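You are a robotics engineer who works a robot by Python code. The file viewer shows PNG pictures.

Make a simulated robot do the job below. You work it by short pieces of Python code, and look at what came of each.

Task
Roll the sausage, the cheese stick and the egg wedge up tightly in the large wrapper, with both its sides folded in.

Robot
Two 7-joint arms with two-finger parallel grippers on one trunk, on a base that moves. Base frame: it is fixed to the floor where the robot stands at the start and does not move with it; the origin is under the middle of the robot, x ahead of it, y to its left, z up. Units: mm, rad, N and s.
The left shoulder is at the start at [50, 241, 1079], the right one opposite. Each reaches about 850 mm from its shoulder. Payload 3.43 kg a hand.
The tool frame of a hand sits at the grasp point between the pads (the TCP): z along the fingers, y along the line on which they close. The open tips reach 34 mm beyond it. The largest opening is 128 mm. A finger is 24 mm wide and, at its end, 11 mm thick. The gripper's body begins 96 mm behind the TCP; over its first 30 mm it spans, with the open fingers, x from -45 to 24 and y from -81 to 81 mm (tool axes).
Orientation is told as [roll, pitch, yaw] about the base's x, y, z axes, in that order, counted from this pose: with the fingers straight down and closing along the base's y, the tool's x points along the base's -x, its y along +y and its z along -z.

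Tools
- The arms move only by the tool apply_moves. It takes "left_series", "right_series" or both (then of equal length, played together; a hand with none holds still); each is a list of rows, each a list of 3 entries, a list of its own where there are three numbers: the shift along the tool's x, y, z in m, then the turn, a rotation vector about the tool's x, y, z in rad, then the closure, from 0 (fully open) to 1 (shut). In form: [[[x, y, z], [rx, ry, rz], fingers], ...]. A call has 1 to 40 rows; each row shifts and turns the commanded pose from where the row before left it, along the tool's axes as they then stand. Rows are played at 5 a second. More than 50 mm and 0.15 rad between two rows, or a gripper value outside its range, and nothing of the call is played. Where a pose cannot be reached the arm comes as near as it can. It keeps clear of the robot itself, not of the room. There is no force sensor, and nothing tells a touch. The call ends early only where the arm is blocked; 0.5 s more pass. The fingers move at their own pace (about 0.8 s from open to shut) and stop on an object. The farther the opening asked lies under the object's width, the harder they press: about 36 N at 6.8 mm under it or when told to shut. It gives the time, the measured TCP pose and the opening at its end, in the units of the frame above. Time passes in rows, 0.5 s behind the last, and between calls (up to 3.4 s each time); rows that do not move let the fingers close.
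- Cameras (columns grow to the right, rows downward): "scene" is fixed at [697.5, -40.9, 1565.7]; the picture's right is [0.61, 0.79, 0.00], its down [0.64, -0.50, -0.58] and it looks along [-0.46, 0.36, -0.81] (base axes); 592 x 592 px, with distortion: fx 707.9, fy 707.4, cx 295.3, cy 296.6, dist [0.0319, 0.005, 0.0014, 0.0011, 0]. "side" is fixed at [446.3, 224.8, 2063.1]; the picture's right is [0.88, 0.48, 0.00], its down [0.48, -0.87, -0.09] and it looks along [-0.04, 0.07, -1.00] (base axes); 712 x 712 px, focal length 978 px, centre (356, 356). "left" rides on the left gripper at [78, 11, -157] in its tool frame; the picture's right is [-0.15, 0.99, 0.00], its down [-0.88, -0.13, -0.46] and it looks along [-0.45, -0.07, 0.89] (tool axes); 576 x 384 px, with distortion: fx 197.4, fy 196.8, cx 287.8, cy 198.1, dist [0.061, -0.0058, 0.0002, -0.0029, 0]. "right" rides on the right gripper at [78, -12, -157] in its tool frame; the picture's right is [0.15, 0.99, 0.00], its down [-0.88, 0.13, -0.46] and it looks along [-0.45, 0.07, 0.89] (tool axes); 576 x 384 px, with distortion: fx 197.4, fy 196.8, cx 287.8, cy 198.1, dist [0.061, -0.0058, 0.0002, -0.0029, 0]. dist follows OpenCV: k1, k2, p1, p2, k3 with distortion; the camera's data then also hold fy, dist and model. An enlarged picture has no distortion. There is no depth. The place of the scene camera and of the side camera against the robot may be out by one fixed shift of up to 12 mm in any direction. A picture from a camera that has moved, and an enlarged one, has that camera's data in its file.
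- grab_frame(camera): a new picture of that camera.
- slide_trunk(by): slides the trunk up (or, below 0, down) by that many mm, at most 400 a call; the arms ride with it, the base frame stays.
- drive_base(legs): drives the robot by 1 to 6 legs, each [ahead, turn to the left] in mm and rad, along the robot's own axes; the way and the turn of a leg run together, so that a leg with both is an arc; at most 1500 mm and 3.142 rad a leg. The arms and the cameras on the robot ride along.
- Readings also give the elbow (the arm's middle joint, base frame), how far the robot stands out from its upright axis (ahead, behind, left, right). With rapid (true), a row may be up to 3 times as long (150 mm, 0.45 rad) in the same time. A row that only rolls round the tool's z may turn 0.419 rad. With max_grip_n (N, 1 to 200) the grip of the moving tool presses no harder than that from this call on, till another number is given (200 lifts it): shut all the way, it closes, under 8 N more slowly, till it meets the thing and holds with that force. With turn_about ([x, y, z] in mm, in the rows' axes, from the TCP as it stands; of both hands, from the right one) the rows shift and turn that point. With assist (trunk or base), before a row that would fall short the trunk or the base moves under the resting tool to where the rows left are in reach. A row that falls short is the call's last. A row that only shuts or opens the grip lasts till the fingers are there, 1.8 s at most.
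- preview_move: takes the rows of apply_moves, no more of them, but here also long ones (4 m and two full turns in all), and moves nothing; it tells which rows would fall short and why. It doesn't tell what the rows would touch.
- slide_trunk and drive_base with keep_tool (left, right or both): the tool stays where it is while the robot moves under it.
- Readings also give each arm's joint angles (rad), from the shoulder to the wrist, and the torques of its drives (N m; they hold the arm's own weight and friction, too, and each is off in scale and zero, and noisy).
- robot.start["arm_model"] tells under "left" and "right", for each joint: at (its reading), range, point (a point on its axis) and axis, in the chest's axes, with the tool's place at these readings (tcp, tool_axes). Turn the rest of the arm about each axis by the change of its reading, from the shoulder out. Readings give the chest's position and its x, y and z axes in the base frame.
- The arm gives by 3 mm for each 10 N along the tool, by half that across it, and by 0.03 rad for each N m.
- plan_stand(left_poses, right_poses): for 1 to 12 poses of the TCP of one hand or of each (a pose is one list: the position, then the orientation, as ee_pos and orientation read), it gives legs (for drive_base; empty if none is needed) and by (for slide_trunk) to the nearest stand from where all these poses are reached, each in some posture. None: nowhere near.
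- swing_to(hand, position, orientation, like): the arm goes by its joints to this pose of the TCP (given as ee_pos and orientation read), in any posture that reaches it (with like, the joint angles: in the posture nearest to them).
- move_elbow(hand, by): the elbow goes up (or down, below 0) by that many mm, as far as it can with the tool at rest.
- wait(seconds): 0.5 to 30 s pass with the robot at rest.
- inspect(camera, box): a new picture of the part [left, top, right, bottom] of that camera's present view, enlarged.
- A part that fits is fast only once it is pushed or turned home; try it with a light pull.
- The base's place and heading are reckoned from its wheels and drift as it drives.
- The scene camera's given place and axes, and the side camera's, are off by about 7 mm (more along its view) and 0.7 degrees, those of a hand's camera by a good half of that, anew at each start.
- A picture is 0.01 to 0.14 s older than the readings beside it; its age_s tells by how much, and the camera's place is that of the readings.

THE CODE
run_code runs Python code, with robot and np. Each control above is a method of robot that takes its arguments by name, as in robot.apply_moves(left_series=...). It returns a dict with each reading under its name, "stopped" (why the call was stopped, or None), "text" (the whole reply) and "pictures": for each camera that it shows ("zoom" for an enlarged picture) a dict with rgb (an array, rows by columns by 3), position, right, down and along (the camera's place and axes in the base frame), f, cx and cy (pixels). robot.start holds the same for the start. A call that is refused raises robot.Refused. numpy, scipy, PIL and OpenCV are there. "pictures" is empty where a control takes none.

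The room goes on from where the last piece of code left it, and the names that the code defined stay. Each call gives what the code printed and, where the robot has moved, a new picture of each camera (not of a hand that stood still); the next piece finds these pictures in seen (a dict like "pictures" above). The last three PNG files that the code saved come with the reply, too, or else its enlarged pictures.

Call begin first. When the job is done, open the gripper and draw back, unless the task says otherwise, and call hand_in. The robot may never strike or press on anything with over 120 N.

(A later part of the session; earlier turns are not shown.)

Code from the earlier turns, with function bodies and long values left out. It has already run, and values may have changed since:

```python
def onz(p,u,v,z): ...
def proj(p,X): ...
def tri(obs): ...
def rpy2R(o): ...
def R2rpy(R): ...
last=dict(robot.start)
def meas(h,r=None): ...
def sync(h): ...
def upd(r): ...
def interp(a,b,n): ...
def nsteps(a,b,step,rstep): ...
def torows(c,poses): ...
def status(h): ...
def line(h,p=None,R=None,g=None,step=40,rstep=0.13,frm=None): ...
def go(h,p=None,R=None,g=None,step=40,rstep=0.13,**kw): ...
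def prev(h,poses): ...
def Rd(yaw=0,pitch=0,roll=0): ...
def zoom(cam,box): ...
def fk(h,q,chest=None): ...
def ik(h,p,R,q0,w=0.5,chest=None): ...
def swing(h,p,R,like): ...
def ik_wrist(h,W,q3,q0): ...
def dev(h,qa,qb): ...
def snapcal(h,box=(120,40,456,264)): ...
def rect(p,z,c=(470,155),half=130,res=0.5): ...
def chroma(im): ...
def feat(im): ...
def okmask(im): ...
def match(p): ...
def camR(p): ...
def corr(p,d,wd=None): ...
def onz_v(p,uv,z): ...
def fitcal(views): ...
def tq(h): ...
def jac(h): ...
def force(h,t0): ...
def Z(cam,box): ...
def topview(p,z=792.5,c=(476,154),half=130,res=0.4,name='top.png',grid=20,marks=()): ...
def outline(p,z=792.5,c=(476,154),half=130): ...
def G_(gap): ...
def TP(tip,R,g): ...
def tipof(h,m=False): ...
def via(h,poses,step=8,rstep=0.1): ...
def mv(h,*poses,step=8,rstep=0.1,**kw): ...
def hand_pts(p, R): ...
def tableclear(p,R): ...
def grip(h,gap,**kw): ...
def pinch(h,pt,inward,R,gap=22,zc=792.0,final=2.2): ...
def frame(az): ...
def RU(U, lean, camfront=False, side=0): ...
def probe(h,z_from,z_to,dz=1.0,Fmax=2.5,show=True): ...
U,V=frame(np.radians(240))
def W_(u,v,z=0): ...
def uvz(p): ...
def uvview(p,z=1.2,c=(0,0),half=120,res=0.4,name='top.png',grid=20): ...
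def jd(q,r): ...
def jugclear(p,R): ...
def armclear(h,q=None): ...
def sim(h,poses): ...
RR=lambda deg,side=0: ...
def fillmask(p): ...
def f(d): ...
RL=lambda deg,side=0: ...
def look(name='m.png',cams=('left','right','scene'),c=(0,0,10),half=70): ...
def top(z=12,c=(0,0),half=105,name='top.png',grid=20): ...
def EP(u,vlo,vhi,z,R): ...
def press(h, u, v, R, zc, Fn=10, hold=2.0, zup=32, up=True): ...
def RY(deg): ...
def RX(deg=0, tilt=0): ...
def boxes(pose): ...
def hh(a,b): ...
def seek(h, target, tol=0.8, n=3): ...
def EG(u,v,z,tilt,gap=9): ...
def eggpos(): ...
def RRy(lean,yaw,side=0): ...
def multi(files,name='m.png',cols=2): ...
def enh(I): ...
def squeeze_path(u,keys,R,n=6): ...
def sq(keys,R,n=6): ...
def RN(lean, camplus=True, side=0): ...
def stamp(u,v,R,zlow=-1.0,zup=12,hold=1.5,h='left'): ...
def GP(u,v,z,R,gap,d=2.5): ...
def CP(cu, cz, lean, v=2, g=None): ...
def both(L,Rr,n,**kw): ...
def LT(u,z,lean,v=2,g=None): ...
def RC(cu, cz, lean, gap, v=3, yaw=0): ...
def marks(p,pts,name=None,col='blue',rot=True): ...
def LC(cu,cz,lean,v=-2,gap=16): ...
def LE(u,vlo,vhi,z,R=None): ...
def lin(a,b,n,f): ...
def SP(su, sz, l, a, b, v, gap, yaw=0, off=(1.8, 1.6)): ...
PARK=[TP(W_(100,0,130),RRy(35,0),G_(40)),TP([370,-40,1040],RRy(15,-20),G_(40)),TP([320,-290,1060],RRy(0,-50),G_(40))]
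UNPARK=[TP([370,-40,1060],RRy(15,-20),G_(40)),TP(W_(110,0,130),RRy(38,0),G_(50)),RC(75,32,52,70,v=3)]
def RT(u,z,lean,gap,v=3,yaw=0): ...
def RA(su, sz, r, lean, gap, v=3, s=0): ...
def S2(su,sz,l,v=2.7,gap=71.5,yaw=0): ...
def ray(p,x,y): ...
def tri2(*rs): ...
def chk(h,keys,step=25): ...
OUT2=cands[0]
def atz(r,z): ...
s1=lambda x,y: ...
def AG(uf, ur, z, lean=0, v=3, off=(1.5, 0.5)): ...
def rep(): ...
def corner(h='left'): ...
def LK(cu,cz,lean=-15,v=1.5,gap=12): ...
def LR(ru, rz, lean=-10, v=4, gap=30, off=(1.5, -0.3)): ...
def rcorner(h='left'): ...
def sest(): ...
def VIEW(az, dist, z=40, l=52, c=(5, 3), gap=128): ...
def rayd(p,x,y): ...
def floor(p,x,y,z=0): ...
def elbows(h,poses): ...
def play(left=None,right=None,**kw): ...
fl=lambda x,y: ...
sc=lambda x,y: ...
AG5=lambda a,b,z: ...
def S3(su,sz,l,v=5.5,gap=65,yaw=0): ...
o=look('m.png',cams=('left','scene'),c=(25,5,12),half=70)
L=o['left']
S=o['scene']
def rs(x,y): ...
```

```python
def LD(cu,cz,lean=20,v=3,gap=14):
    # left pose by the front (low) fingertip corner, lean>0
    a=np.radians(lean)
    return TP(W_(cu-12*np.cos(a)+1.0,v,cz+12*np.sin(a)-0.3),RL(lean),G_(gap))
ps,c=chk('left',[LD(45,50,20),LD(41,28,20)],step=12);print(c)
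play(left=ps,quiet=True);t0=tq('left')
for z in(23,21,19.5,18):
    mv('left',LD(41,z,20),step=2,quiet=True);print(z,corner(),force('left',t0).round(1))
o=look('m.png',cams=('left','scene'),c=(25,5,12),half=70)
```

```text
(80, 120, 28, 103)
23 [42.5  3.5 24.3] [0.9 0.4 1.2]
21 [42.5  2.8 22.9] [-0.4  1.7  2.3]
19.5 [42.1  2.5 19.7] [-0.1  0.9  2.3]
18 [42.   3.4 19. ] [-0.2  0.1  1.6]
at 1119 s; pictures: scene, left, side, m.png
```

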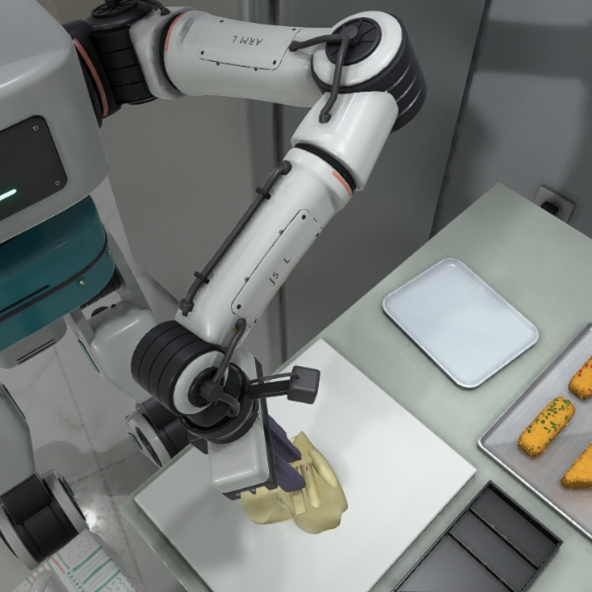

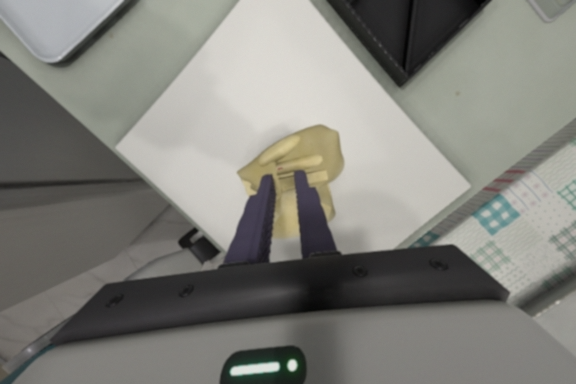

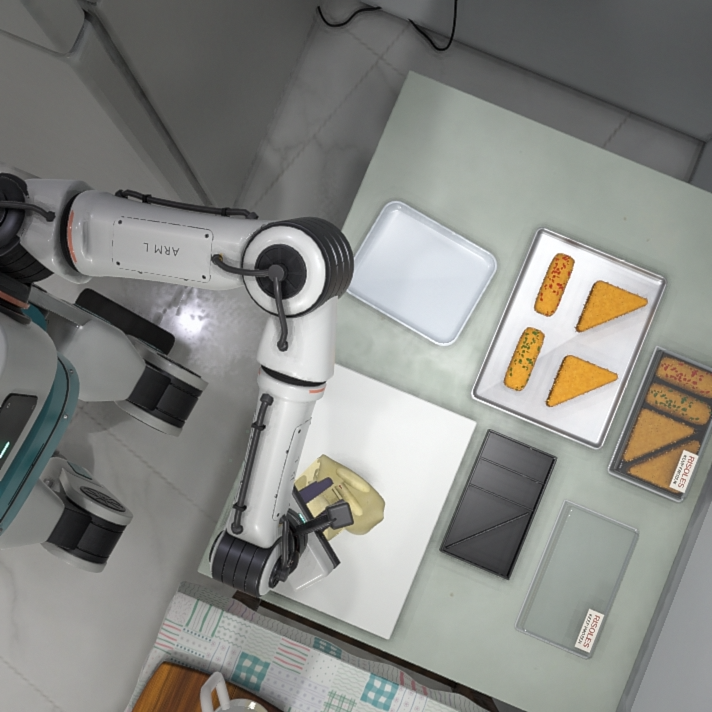

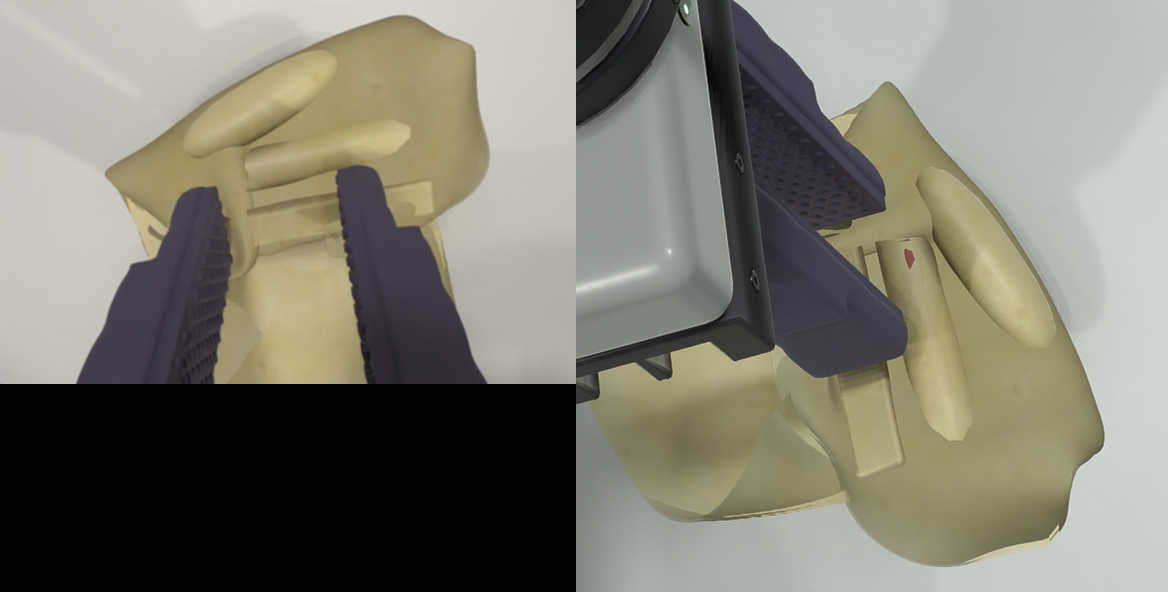

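```python
for u_,z in((34,18),(27,18.5),(19,19)):
    mv('left',LD(u_,z,20),step=3,quiet=True);print(z,corner(),force('left',t0).round(1))
o=look('m.png',cams=('left','scene'),c=(15,5,12),half=80)
```

```text
18 [34.8  2.1 18.8] [-0.3  0.7  0.8]
18.5 [28.2  4.4 21. ] [ 0.8 -0.2 -0.4]
19 [19.4  1.8 18.5] [-0.4  1.7  1.9]
at 1127 s; pictures: scene, left, side, m.png
```

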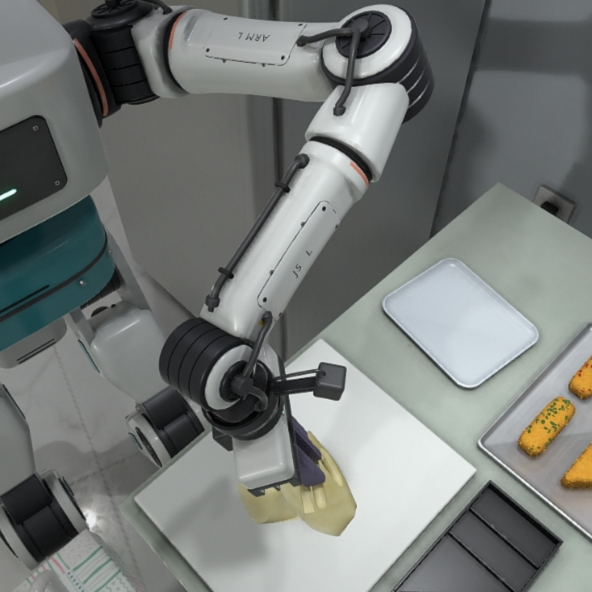

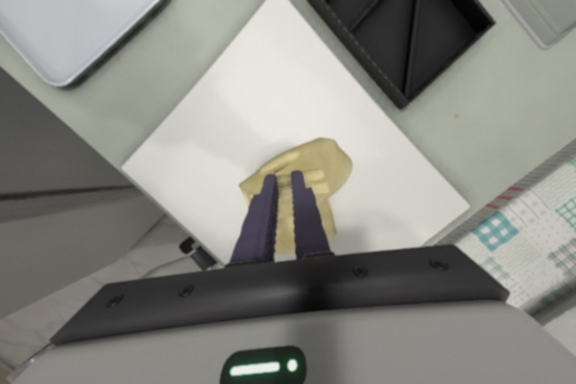

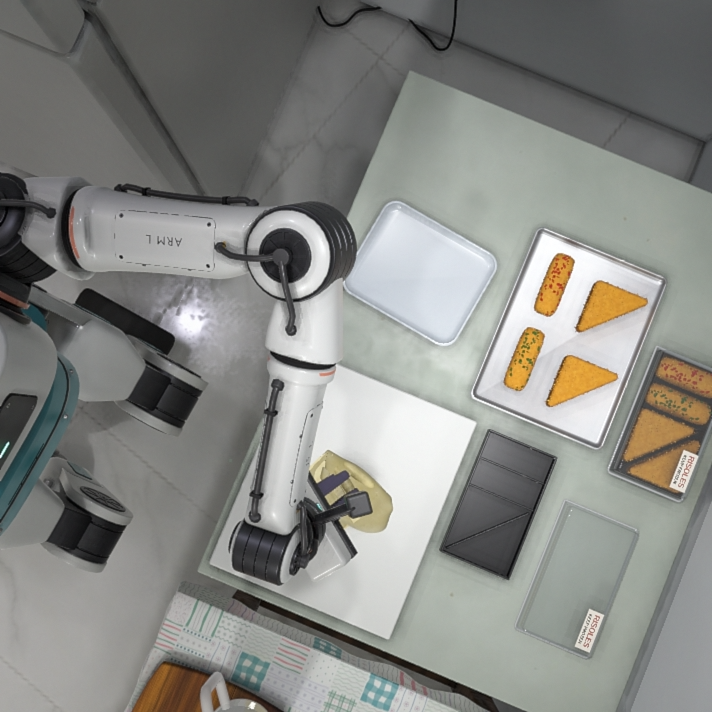

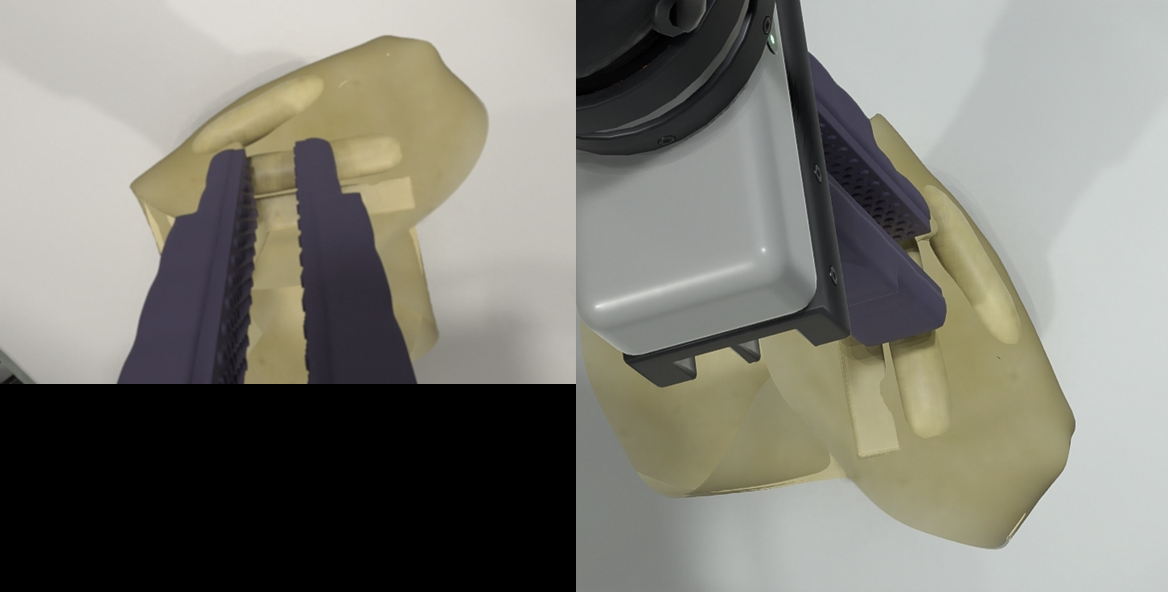

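```python
mv('left',LD(19,45,20),step=6,quiet=True)
ps,c=chk('left',[S3(75,62,48,2,100)],step=15);print(c);play(left=ps,quiet=True)
t=top(z=10,c=(20,5),half=105,name='top.png')
o=look('m.png',cams=('left','scene'),c=(25,5,12),half=80)
```

```text
(70, 103, 16, 88)
at 1130 s; pictures: scene, left, side, top.png, m.png
```

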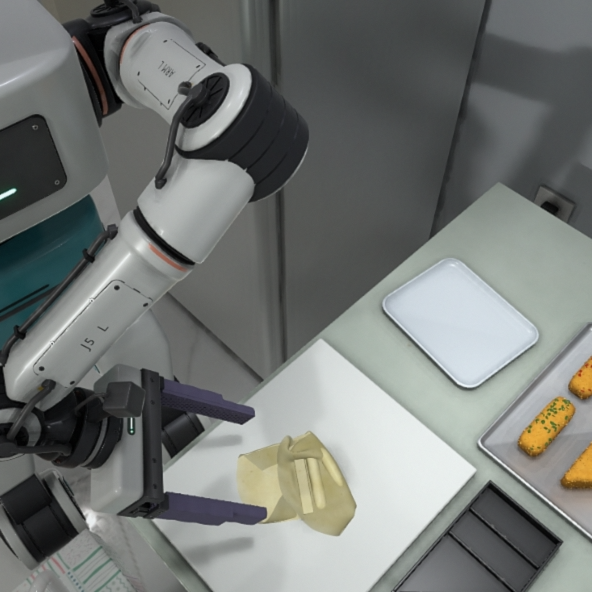

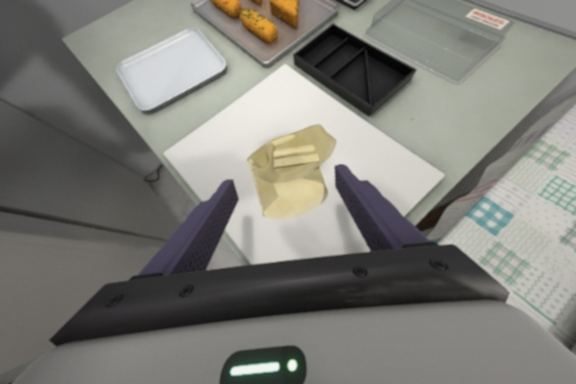

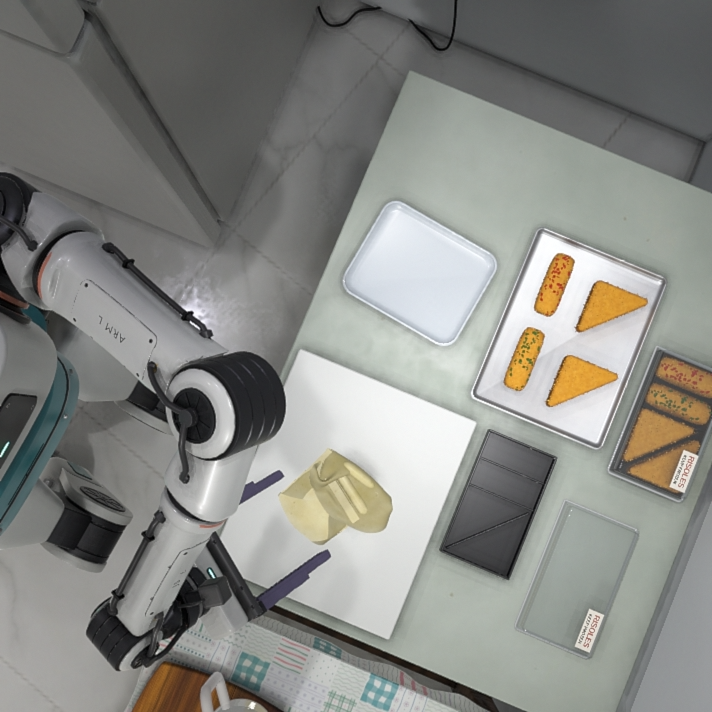

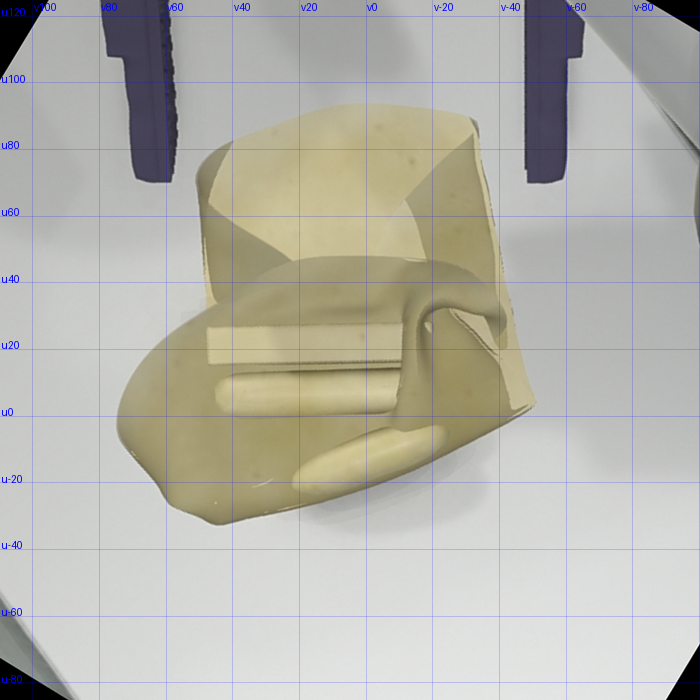

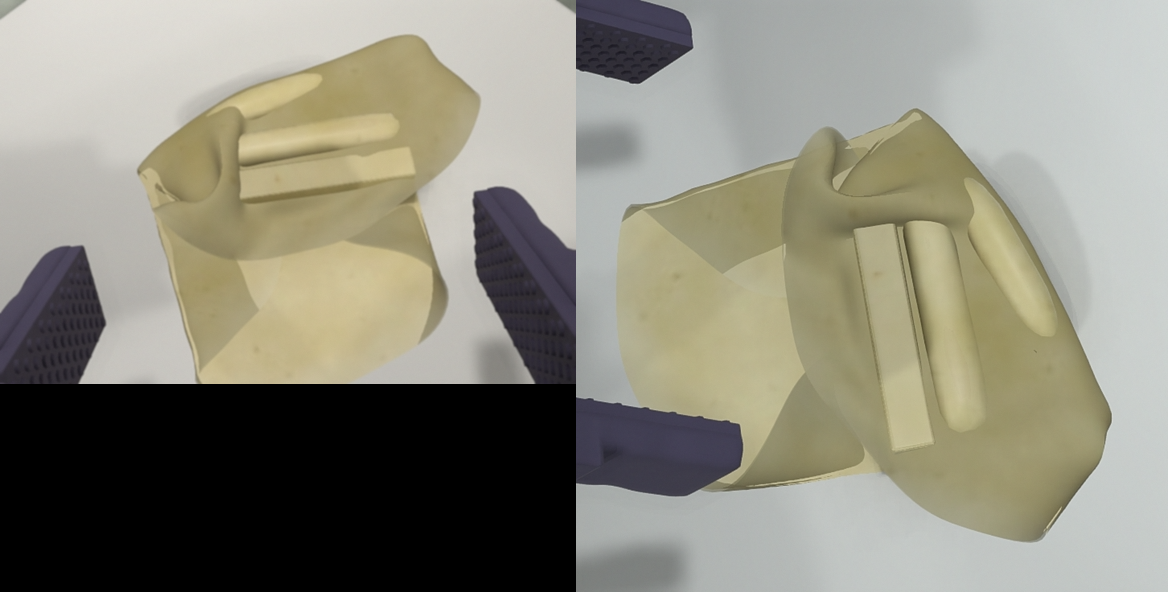

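```python
L=o['left'];S=o['scene']
for z in(4,8,12,16,20):
    print(z,atz(ray(L,245,260),z),atz(ray(L,300,254),z),atz(ray(L,350,240),z),'|',atz(ray(S,783-576,235),z),atz(ray(S,797-576,330),z))
print('cheese B front',tri2(ray(L,414,172),ray(S,893-576,450)))
print('cheese B rear',tri2(ray(L,409,148),ray(S,932-576,442)))
ps,c=chk('left',[TP(W_(70,2,60),RN(35,False),G_(40)),TP(W_(45,2,25),RN(42,False),G_(30))],step=15);print(c);print(prev('left',ps))
```

```text
4 [ 44.6 -13.1   4. ] [45.1  6.1  4. ] [42.4 23.8  4. ] | [ 46.6 -19.6   4. ] [46.4  7.9  4. ]
8 [ 46.5 -12.6   8. ] [47.1  6.3  8. ] [44.4 23.7  8. ] | [ 46.7 -17.9   8. ] [46.5  9.4  8. ]
12 [ 48.4 -12.1  12. ] [49.   6.4 12. ] [46.3 23.6 12. ] | [ 46.9 -16.3  12. ] [46.7 10.9 12. ]
16 [ 50.4 -11.7  16. ] [50.9  6.6 16. ] [48.3 23.5 16. ] | [ 47.  -14.6  16. ] [46.8 12.4 16. ]
20 [ 52.3 -11.2  20. ] [52.8  6.8 20. ] [50.2 23.3 20. ] | [ 47.1 -13.   20. ] [46.9 13.9 20. ]
cheese B front (array([26.3, 48. , 15.9]), [0.1, 0.1])
cheese B rear (array([16.1, 47.6, 15.4]), [0.3, 0.3])
(65, 105, 16, 62)
every row is in reach
at 1130 s; pictures: scene, side
```

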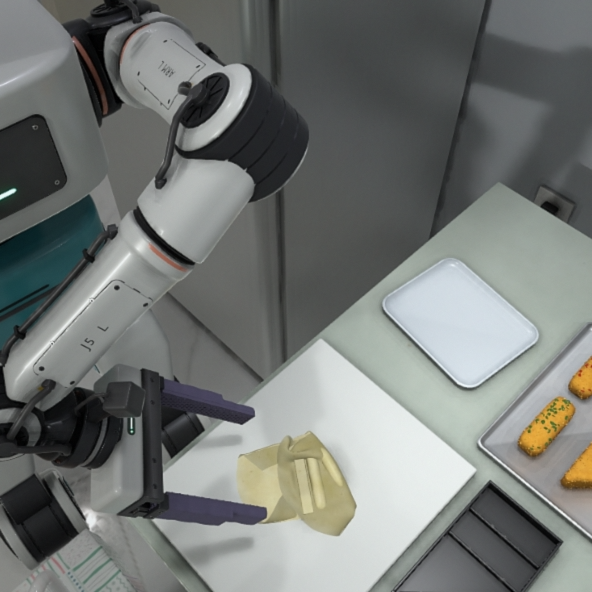

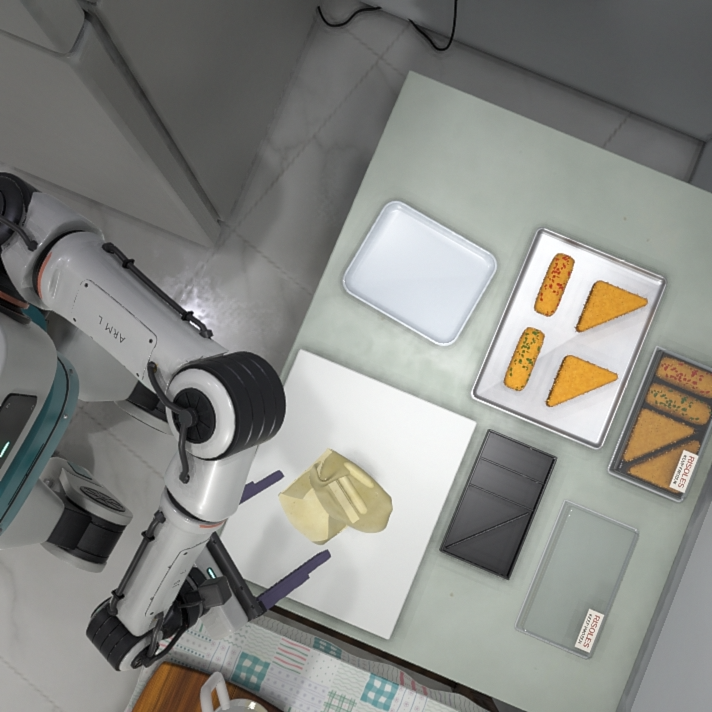

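```python
def FF(cu,cz,lean,gap,v=3,off=(1.2,0.0)):
    # left RN pose by the inner corner of the front fingertip
    a=np.radians(lean);la=np.array([np.cos(a),-np.sin(a)])
    t=np.array([cu,cz])-la*gap/2+np.array(off)
    return TP(W_(t[0],v,t[1]),RN(lean,False),G_(gap))
def fc():
    p,R=meas('left');t=uvz(p+34*R[:,2]);g=last['left_finger_gap'];l=np.arcsin(-(R[:,2]@U));la=np.array([np.cos(l),0,-np.sin(l)])
    print('lean',round(np.degrees(l),1),'gap',g,'front',(t+la*g/2).round(1),'rear',(t-la*g/2).round(1))
ps,c=chk('left',[FF(70,50,25,60),FF(58,25,18,70)],step=15);print(c);play(left=ps,quiet=True)
mv('left',FF(56,10,16,76),step=5,quiet=True);t0=tq('left');fc()
mv('left',FF(54,6,16,76),step=2,quiet=True);fc()
mv('left',FF(36,6,16,76),step=3,quiet=True);fc();print(force('left',t0).round(1))
o=look('m.png',cams=('left','scene'),c=(25,5,12),half=80)
```

```text
(67, 107, 18, 91)
lean 16.0 gap 75.8 front [56.2  3.  12.5] rear [-16.7   3.   33.4]
lean 16.0 gap 75.8 front [53.7  3.   7.2] rear [-19.2   3.   28.1]
lean 15.9 gap 75.8 front [35.2  3.6  6.3] rear [-37.7   3.6  27.1]
[-0.5  1.2  1.8]
at 1138 s; pictures: scene, left, side, m.png
```

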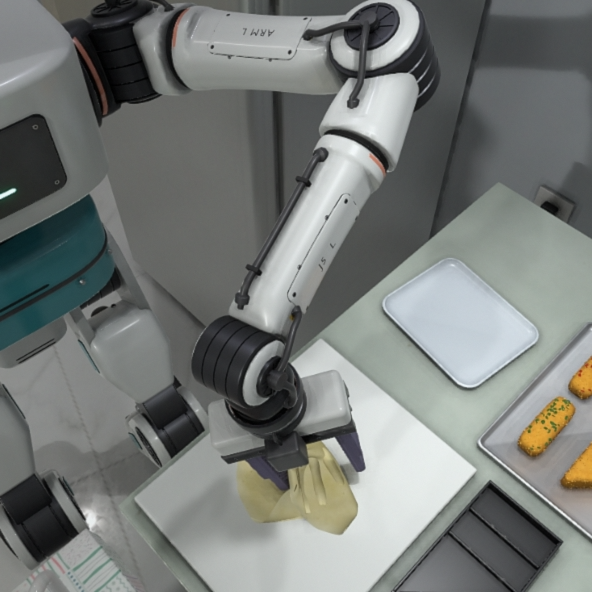

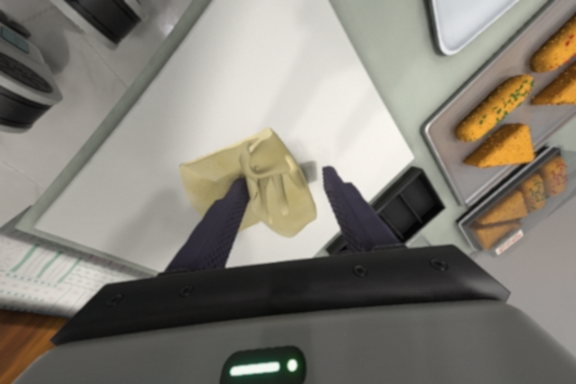

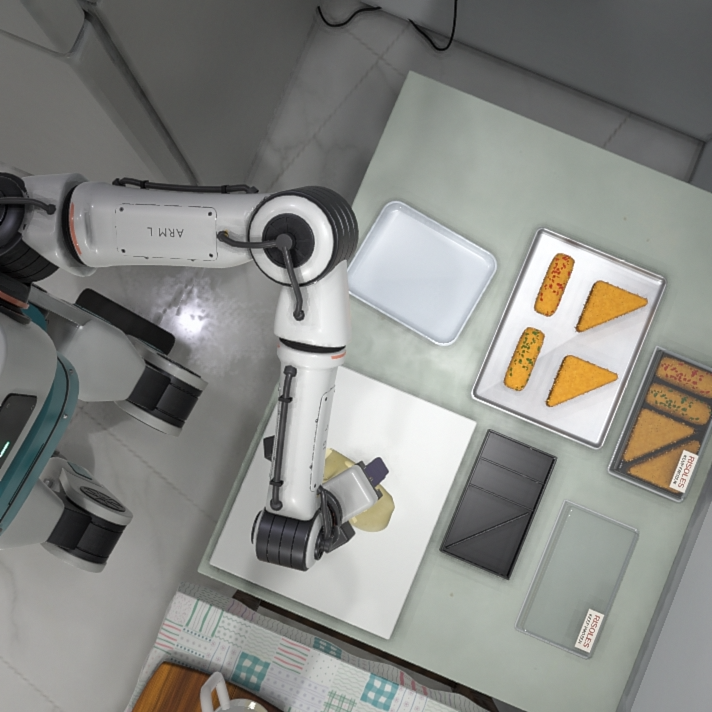

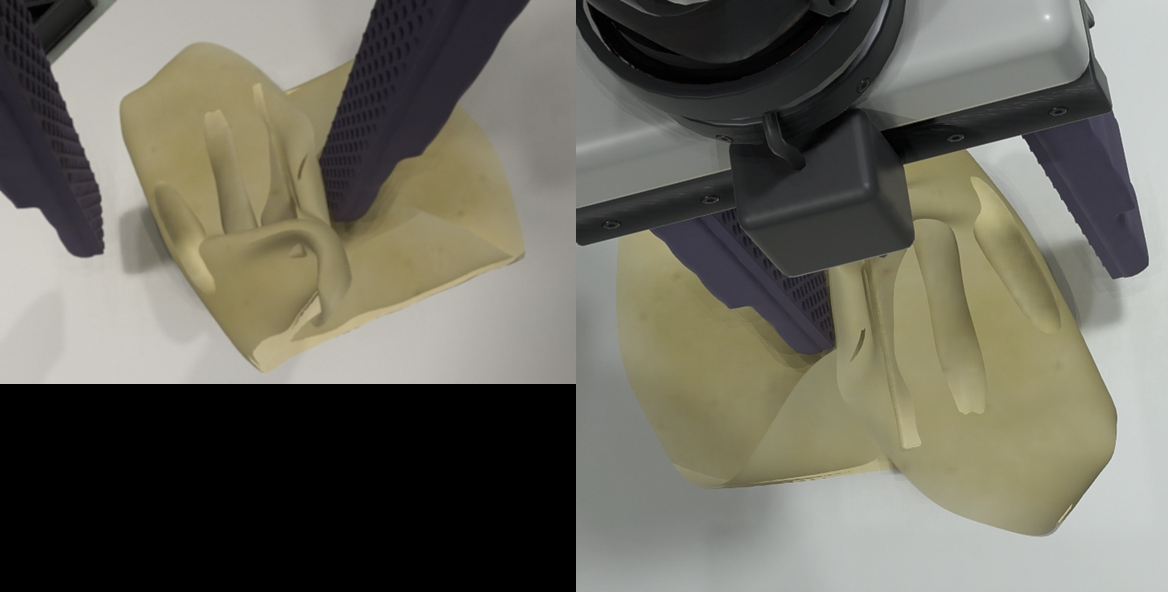

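```python
mv('left',FF(32,6.5,18,76),FF(30,13,22,76),FF(26,20,26,76),FF(18,24,28,76),step=3,quiet=True);fc();print(force('left',t0).round(1))
o=look('m.png',cams=('left','scene'),c=(10,5,12),half=80)
```

```text
lean 27.8 gap 75.8 front [18.5  3.1 25.7] rear [-48.5   3.1  61. ]
[ 1.4  2.2 -0.9]
at 1141 s; pictures: scene, left, side, m.png
```

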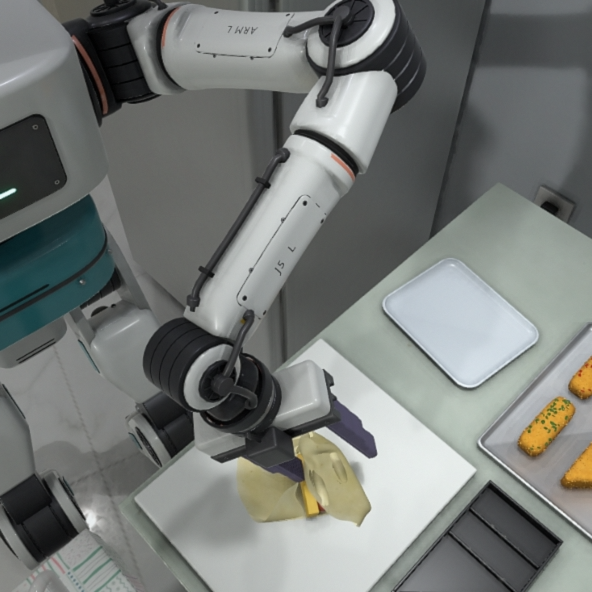

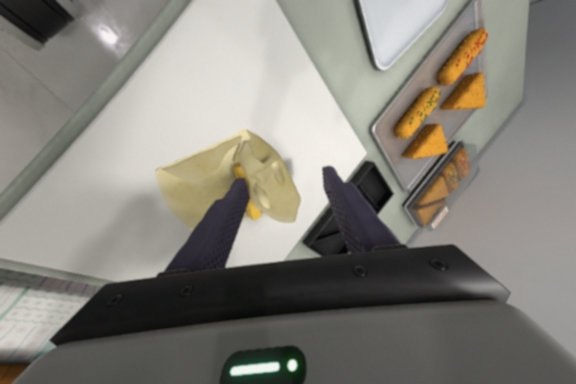

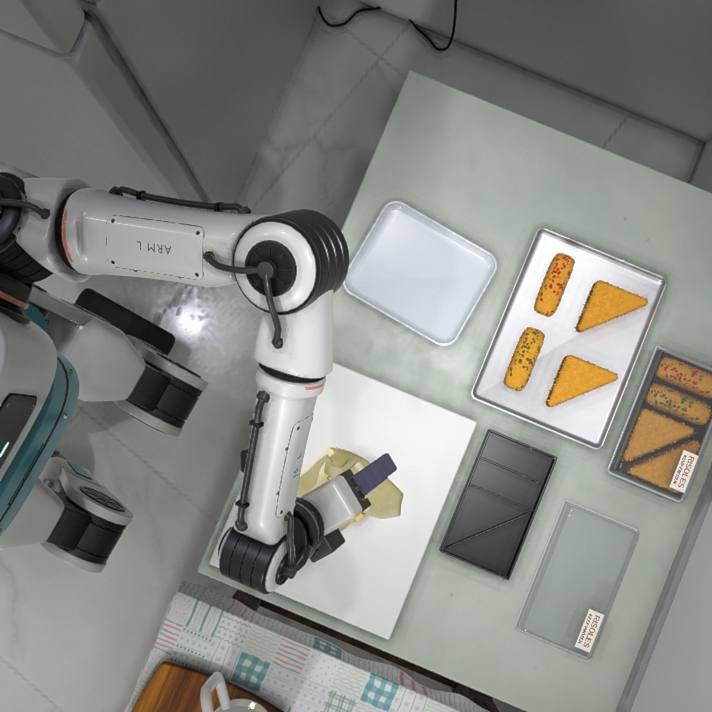

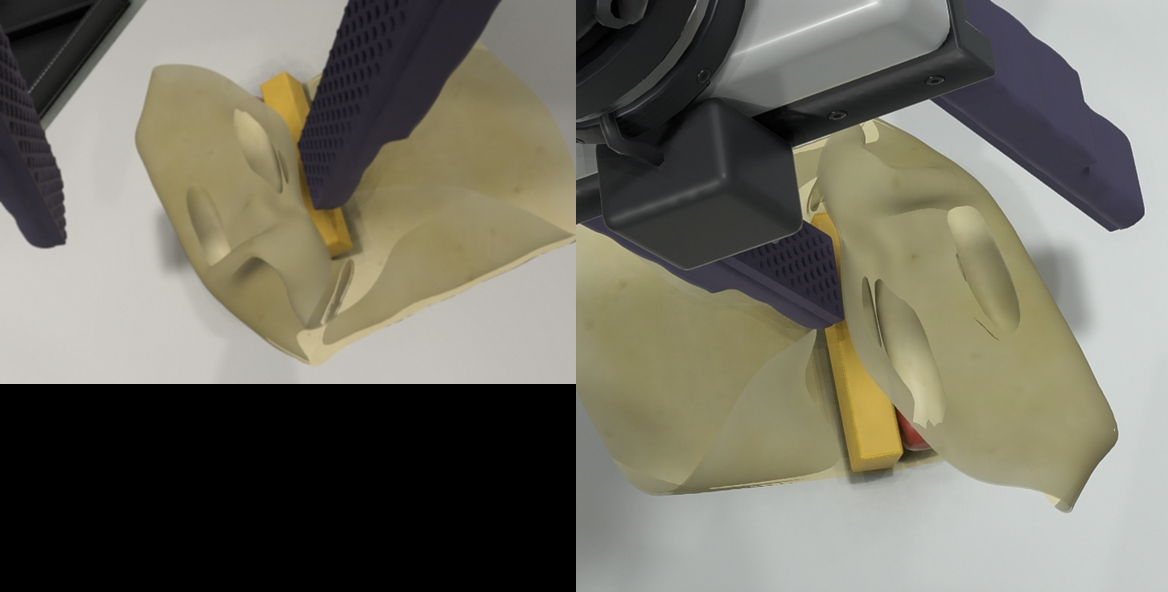

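```python
mv('left',FF(8,27,24,80),FF(-5,31,18,84),FF(-25,33,10,90),step=3,quiet=True);fc();print(force('left',t0).round(1))
o=look('m.png',cams=('left','scene'),c=(-10,5,12),half=90)
```

```text
lean 10.0 gap 90.0 front [-24.3   3.2  32.8] rear [-112.9    3.2   48.4]
[ 1.  -2.1  0.1]
at 1146 s; pictures: scene, left, side, m.png
```

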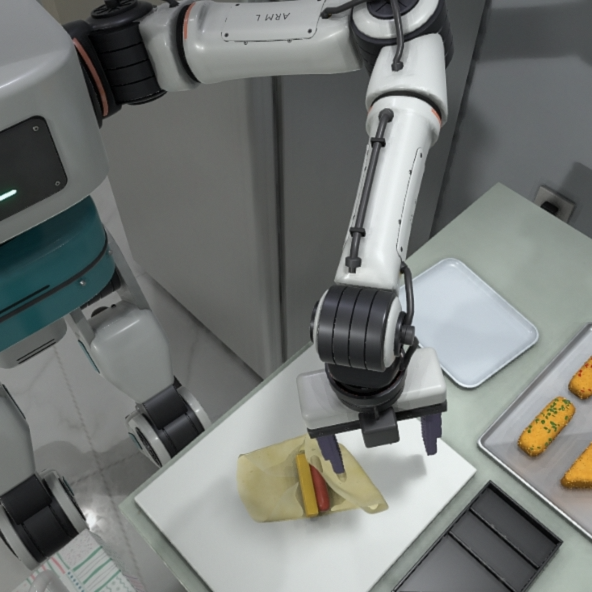

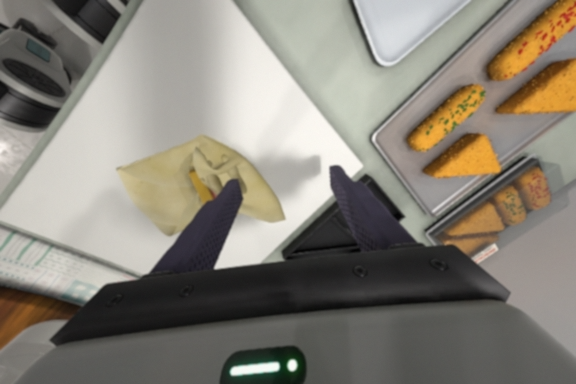

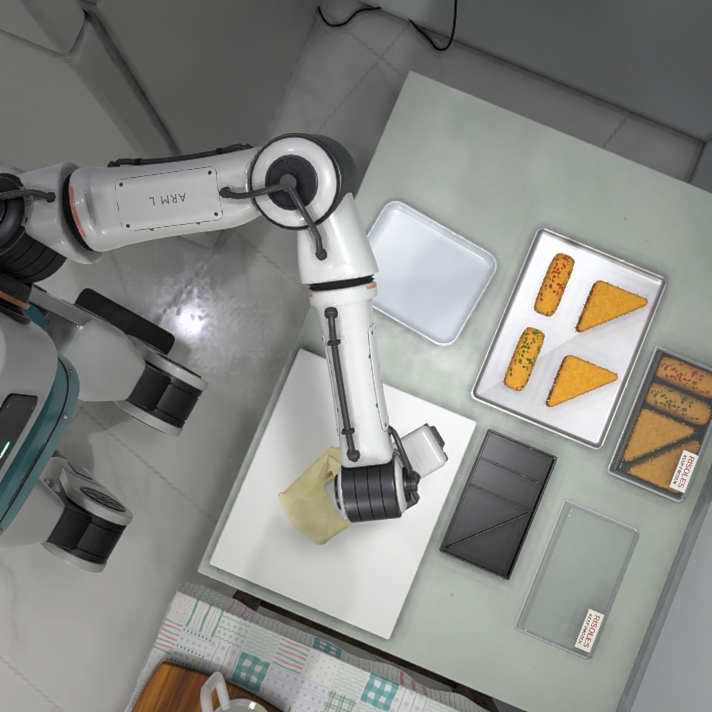

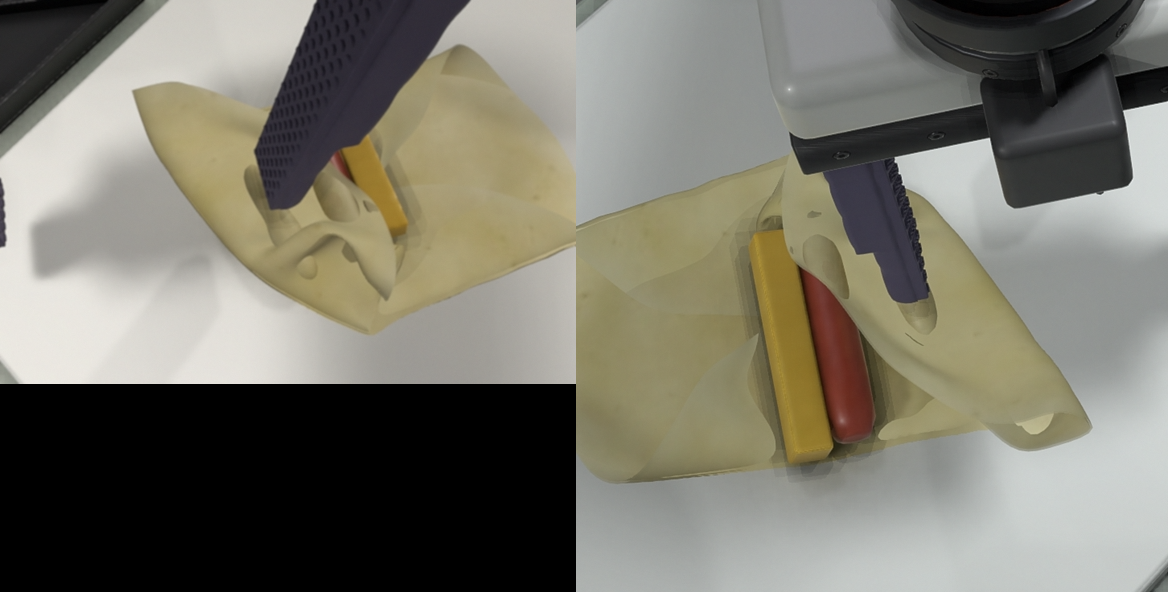

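```python
mv('left',FF(-25,55,10,90),step=8,quiet=True)
VW=TP(W_(75,2,62),RN(40,False),G_(70))
ps,c=chk('left',[VW],step=20);print(c);play(left=ps,quiet=True)
t=top(z=10,c=(10,5),half=105,name='top.png')
o=look('m.png',cams=('left','scene'),c=(0,5,12),half=80)
```

```text
(88, 117, 47, 105)
at 1149 s; pictures: scene, left, side, top.png, m.png
```

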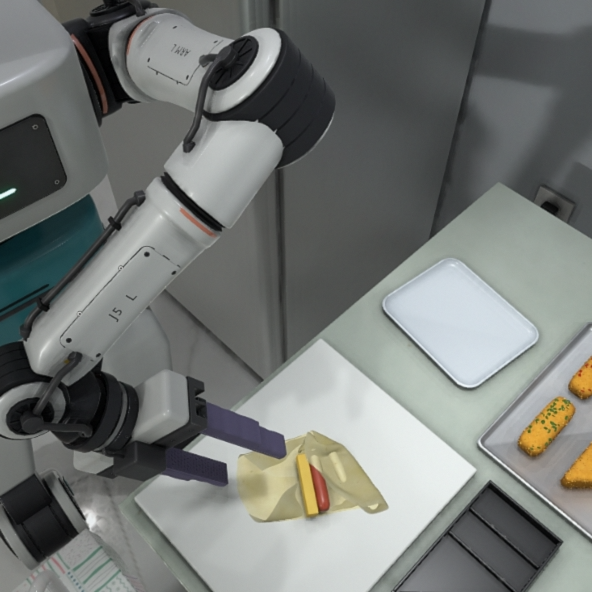

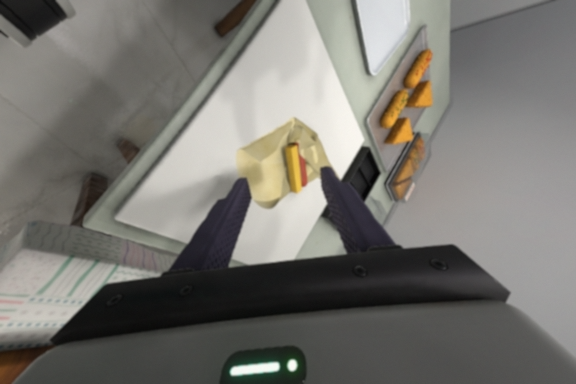

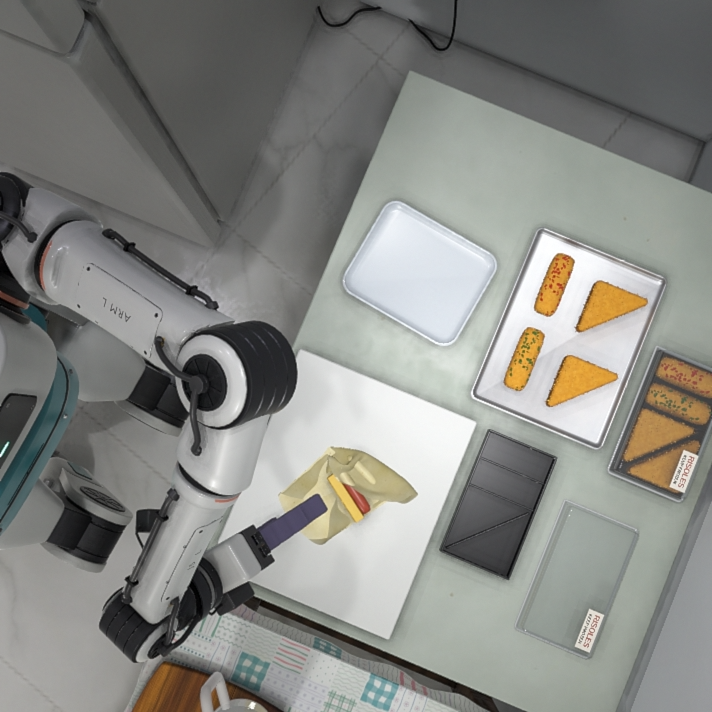

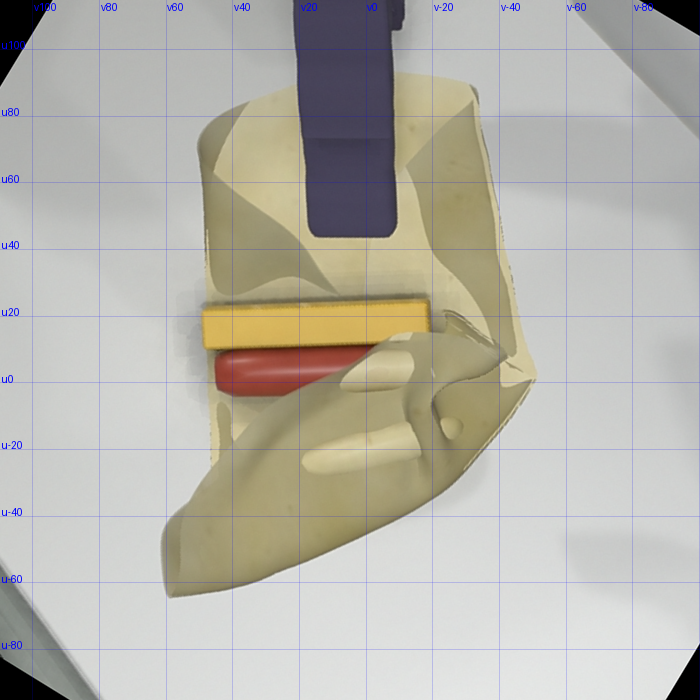

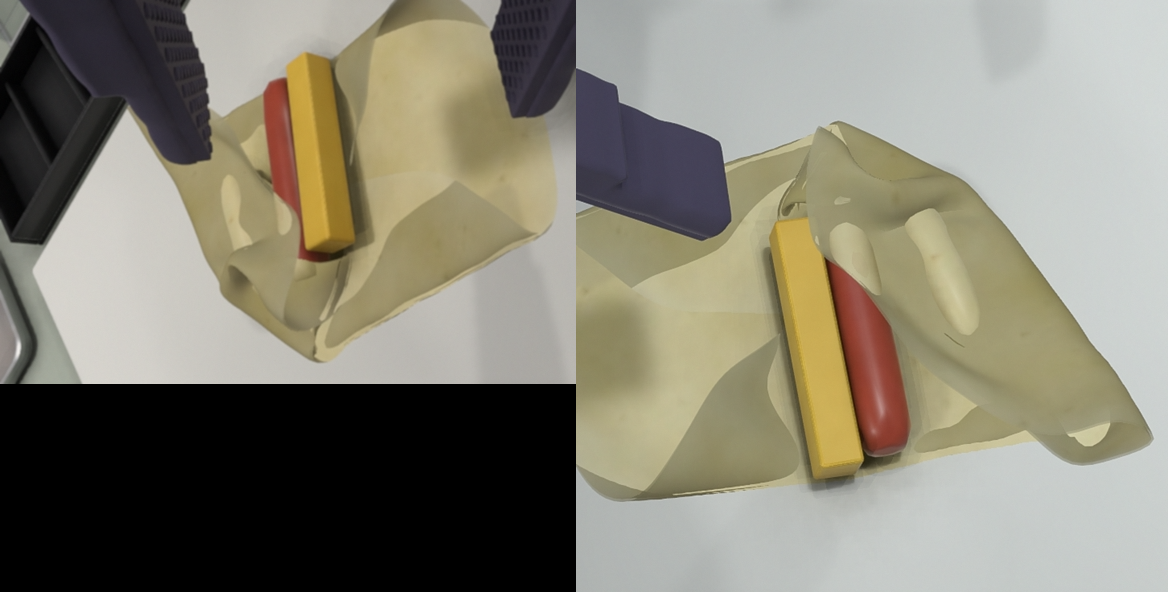

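```python
S=o['scene']
for px in[(815,240),(828,258),(860,285),(890,325),(935,375),(985,405),(1030,432),(820,128),(970,185),(1152,440),(1060,300)]:
    print(px,[tuple(atz(ray(S,px[0]-576,px[1]),z)[:2]) for z in(8,14,20,26,32)])
```

```text
(815, 240) [(np.float64(12.8), np.float64(-15.8)), (np.float64(13.2), np.float64(-13.3)), (np.float64(13.7), np.float64(-10.8)), (np.float64(14.2), np.float64(-8.4)), (np.float64(14.6), np.float64(-5.9))]
(828, 258) [(np.float64(10.1), np.float64(-10.1)), (np.float64(10.5), np.float64(-7.7)), (np.float64(11.0), np.float64(-5.2)), (np.float64(11.5), np.float64(-2.8)), (np.float64(12.0), np.float64(-0.4))]
(860, 285) [(np.float64(2.6), np.float64(-1.1)), (np.float64(3.2), np.float64(1.2)), (np.float64(3.7), np.float64(3.6)), (np.float64(4.2), np.float64(5.9)), (np.float64(4.8), np.float64(8.3))]
(890, 325) [(np.float64(-3.6), np.float64(11.2)), (np.float64(-3.0), np.float64(13.5)), (np.float64(-2.4), np.float64(15.7)), (np.float64(-1.8), np.float64(18.0)), (np.float64(-1.2), np.float64(20.2))]
(935, 375) [(np.float64(-13.1), np.float64(26.7)), (np.float64(-12.5), np.float64(28.8)), (np.float64(-11.8), np.float64(31.0)), (np.float64(-11.1), np.float64(33.1)), (np.float64(-10.5), np.float64(35.2))]
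(985, 405) [(np.float64(-24.8), np.float64(36.7)), (np.float64(-24.1), np.float64(38.8)), (np.float64(-23.3), np.float64(40.8)), (np.float64(-22.6), np.float64(42.9)), (np.float64(-21.8), np.float64(44.9))]
(1030, 432) [(np.float64(-35.3), np.float64(45.6)), (np.float64(-34.4), np.float64(47.6)), (np.float64(-33.6), np.float64(49.6)), (np.float64(-32.8), np.float64(51.6)), (np.float64(-31.9), np.float64(53.6))]
(820, 128) [(np.float64(6.2), np.float64(-48.6)), (np.float64(6.7), np.float64(-45.8)), (np.float64(7.2), np.float64(-43.1)), (np.float64(7.8), np.float64(-40.4)), (np.float64(8.3), np.float64(-37.7))]
(970, 185) [(np.float64(-32.5), np.float64(-25.5)), (np.float64(-31.7), np.float64(-22.9)), (np.float64(-30.9), np.float64(-20.4)), (np.float64(-30.0), np.float64(-17.8)), (np.float64(-29.2), np.float64(-15.3))]
(1152, 440) [(np.float64(-66.8), np.float64(52.5)), (np.float64(-65.7), np.float64(54.4)), (np.float64(-64.6), np.float64(56.3)), (np.float64(-63.5), np.float64(58.2)), (np.float64(-62.5), np.float64(60.2))]
(1060, 300) [(np.float64(-50.5), np.float64(11.0)), (np.float64(-49.6), np.float64(13.3)), (np.float64(-48.6), np.float64(15.5)), (np.float64(-47.7), np.float64(17.8)), (np.float64(-46.7), np.float64(20.0))]
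at 1149 s; pictures: none, as the robot has not moved
```

```python
ps,c=chk('left',[TP(W_(30,35,55),RN(10,False),G_(40)),AG(26,-8,35,v=42,off=(0.8,0.3))],step=15);print(c);play(left=ps,quiet=True)
mv('left',AG(26,-8,22,v=42,off=(0.8,0.3)),step=4,quiet=True);fc()
o=look('m.png',cams=('left','scene'),c=(5,30,12),half=60)
```

```text
(98, 130, 44, 116)
lean -0.1 gap 35.5 front [26.5 41.9 23.4] rear [-9.  41.9 23.4]
at 1153 s; pictures: scene, left, side, m.png
```

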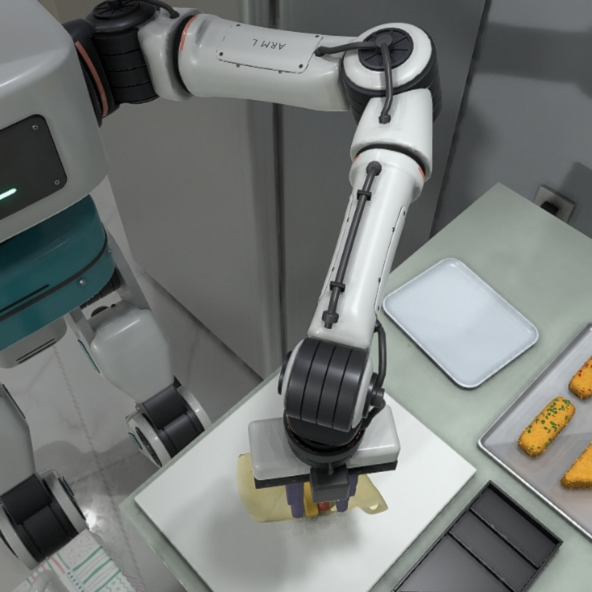

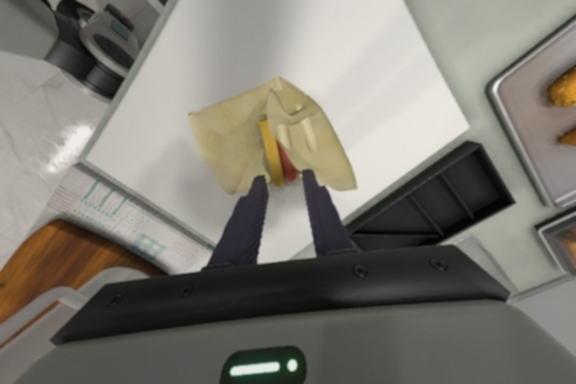

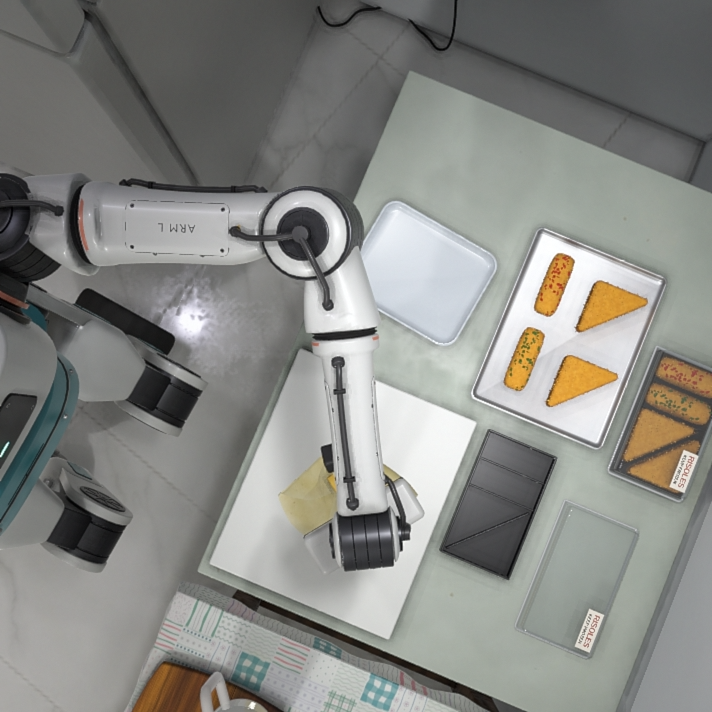

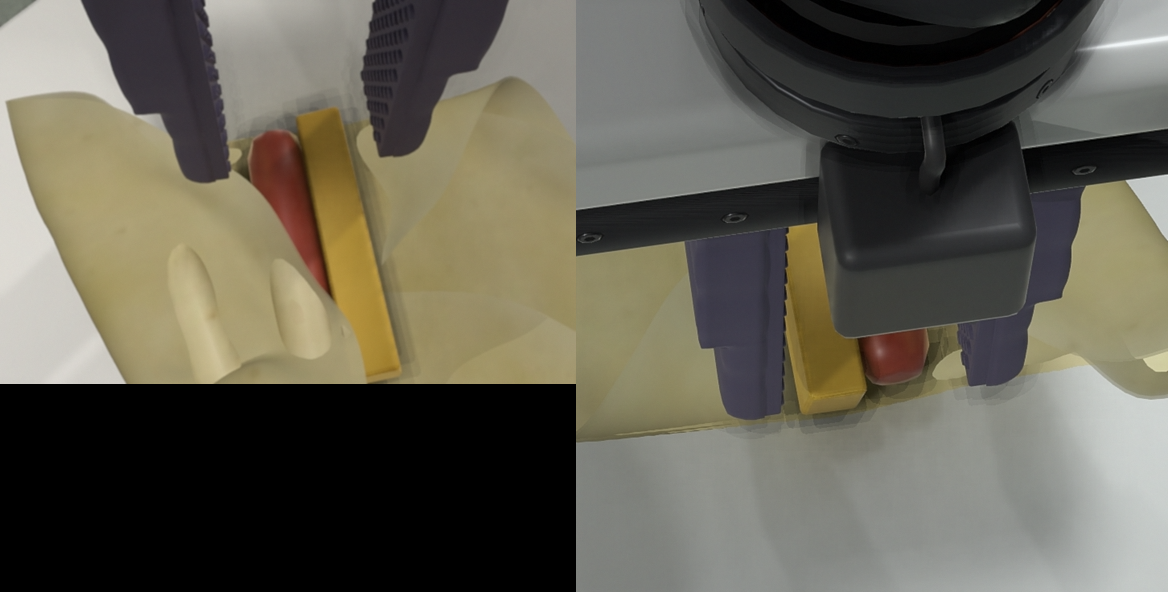

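```python
mv('left',AG(26,-8,6,v=41,off=(0.8,0.0)),step=3,quiet=True);fc()
grip('left',20,max_grip_n=8);fc()
mv('left',AG(22,2,14,v=41,off=(0.8,0.0)),AG(34,14,22,v=44,off=(0.8,0.0)),step=3,quiet=True);fc()
o=look('m.png',cams=('left','scene'),c=(10,15,15),half=70)
```

```text
lean -0.1 gap 34.0 front [27.  39.3  7.5] rear [-7.  39.3  7.5]
left gap 26.4
lean -0.1 gap 26.4 front [23.2 39.3  7.5] rear [-3.2 39.3  7.5]
lean 0.1 gap 26.5 front [37.7 43.8 23.8] rear [11.2 43.8 23.8]
at 1160 s; pictures: scene, left, side, m.png
```

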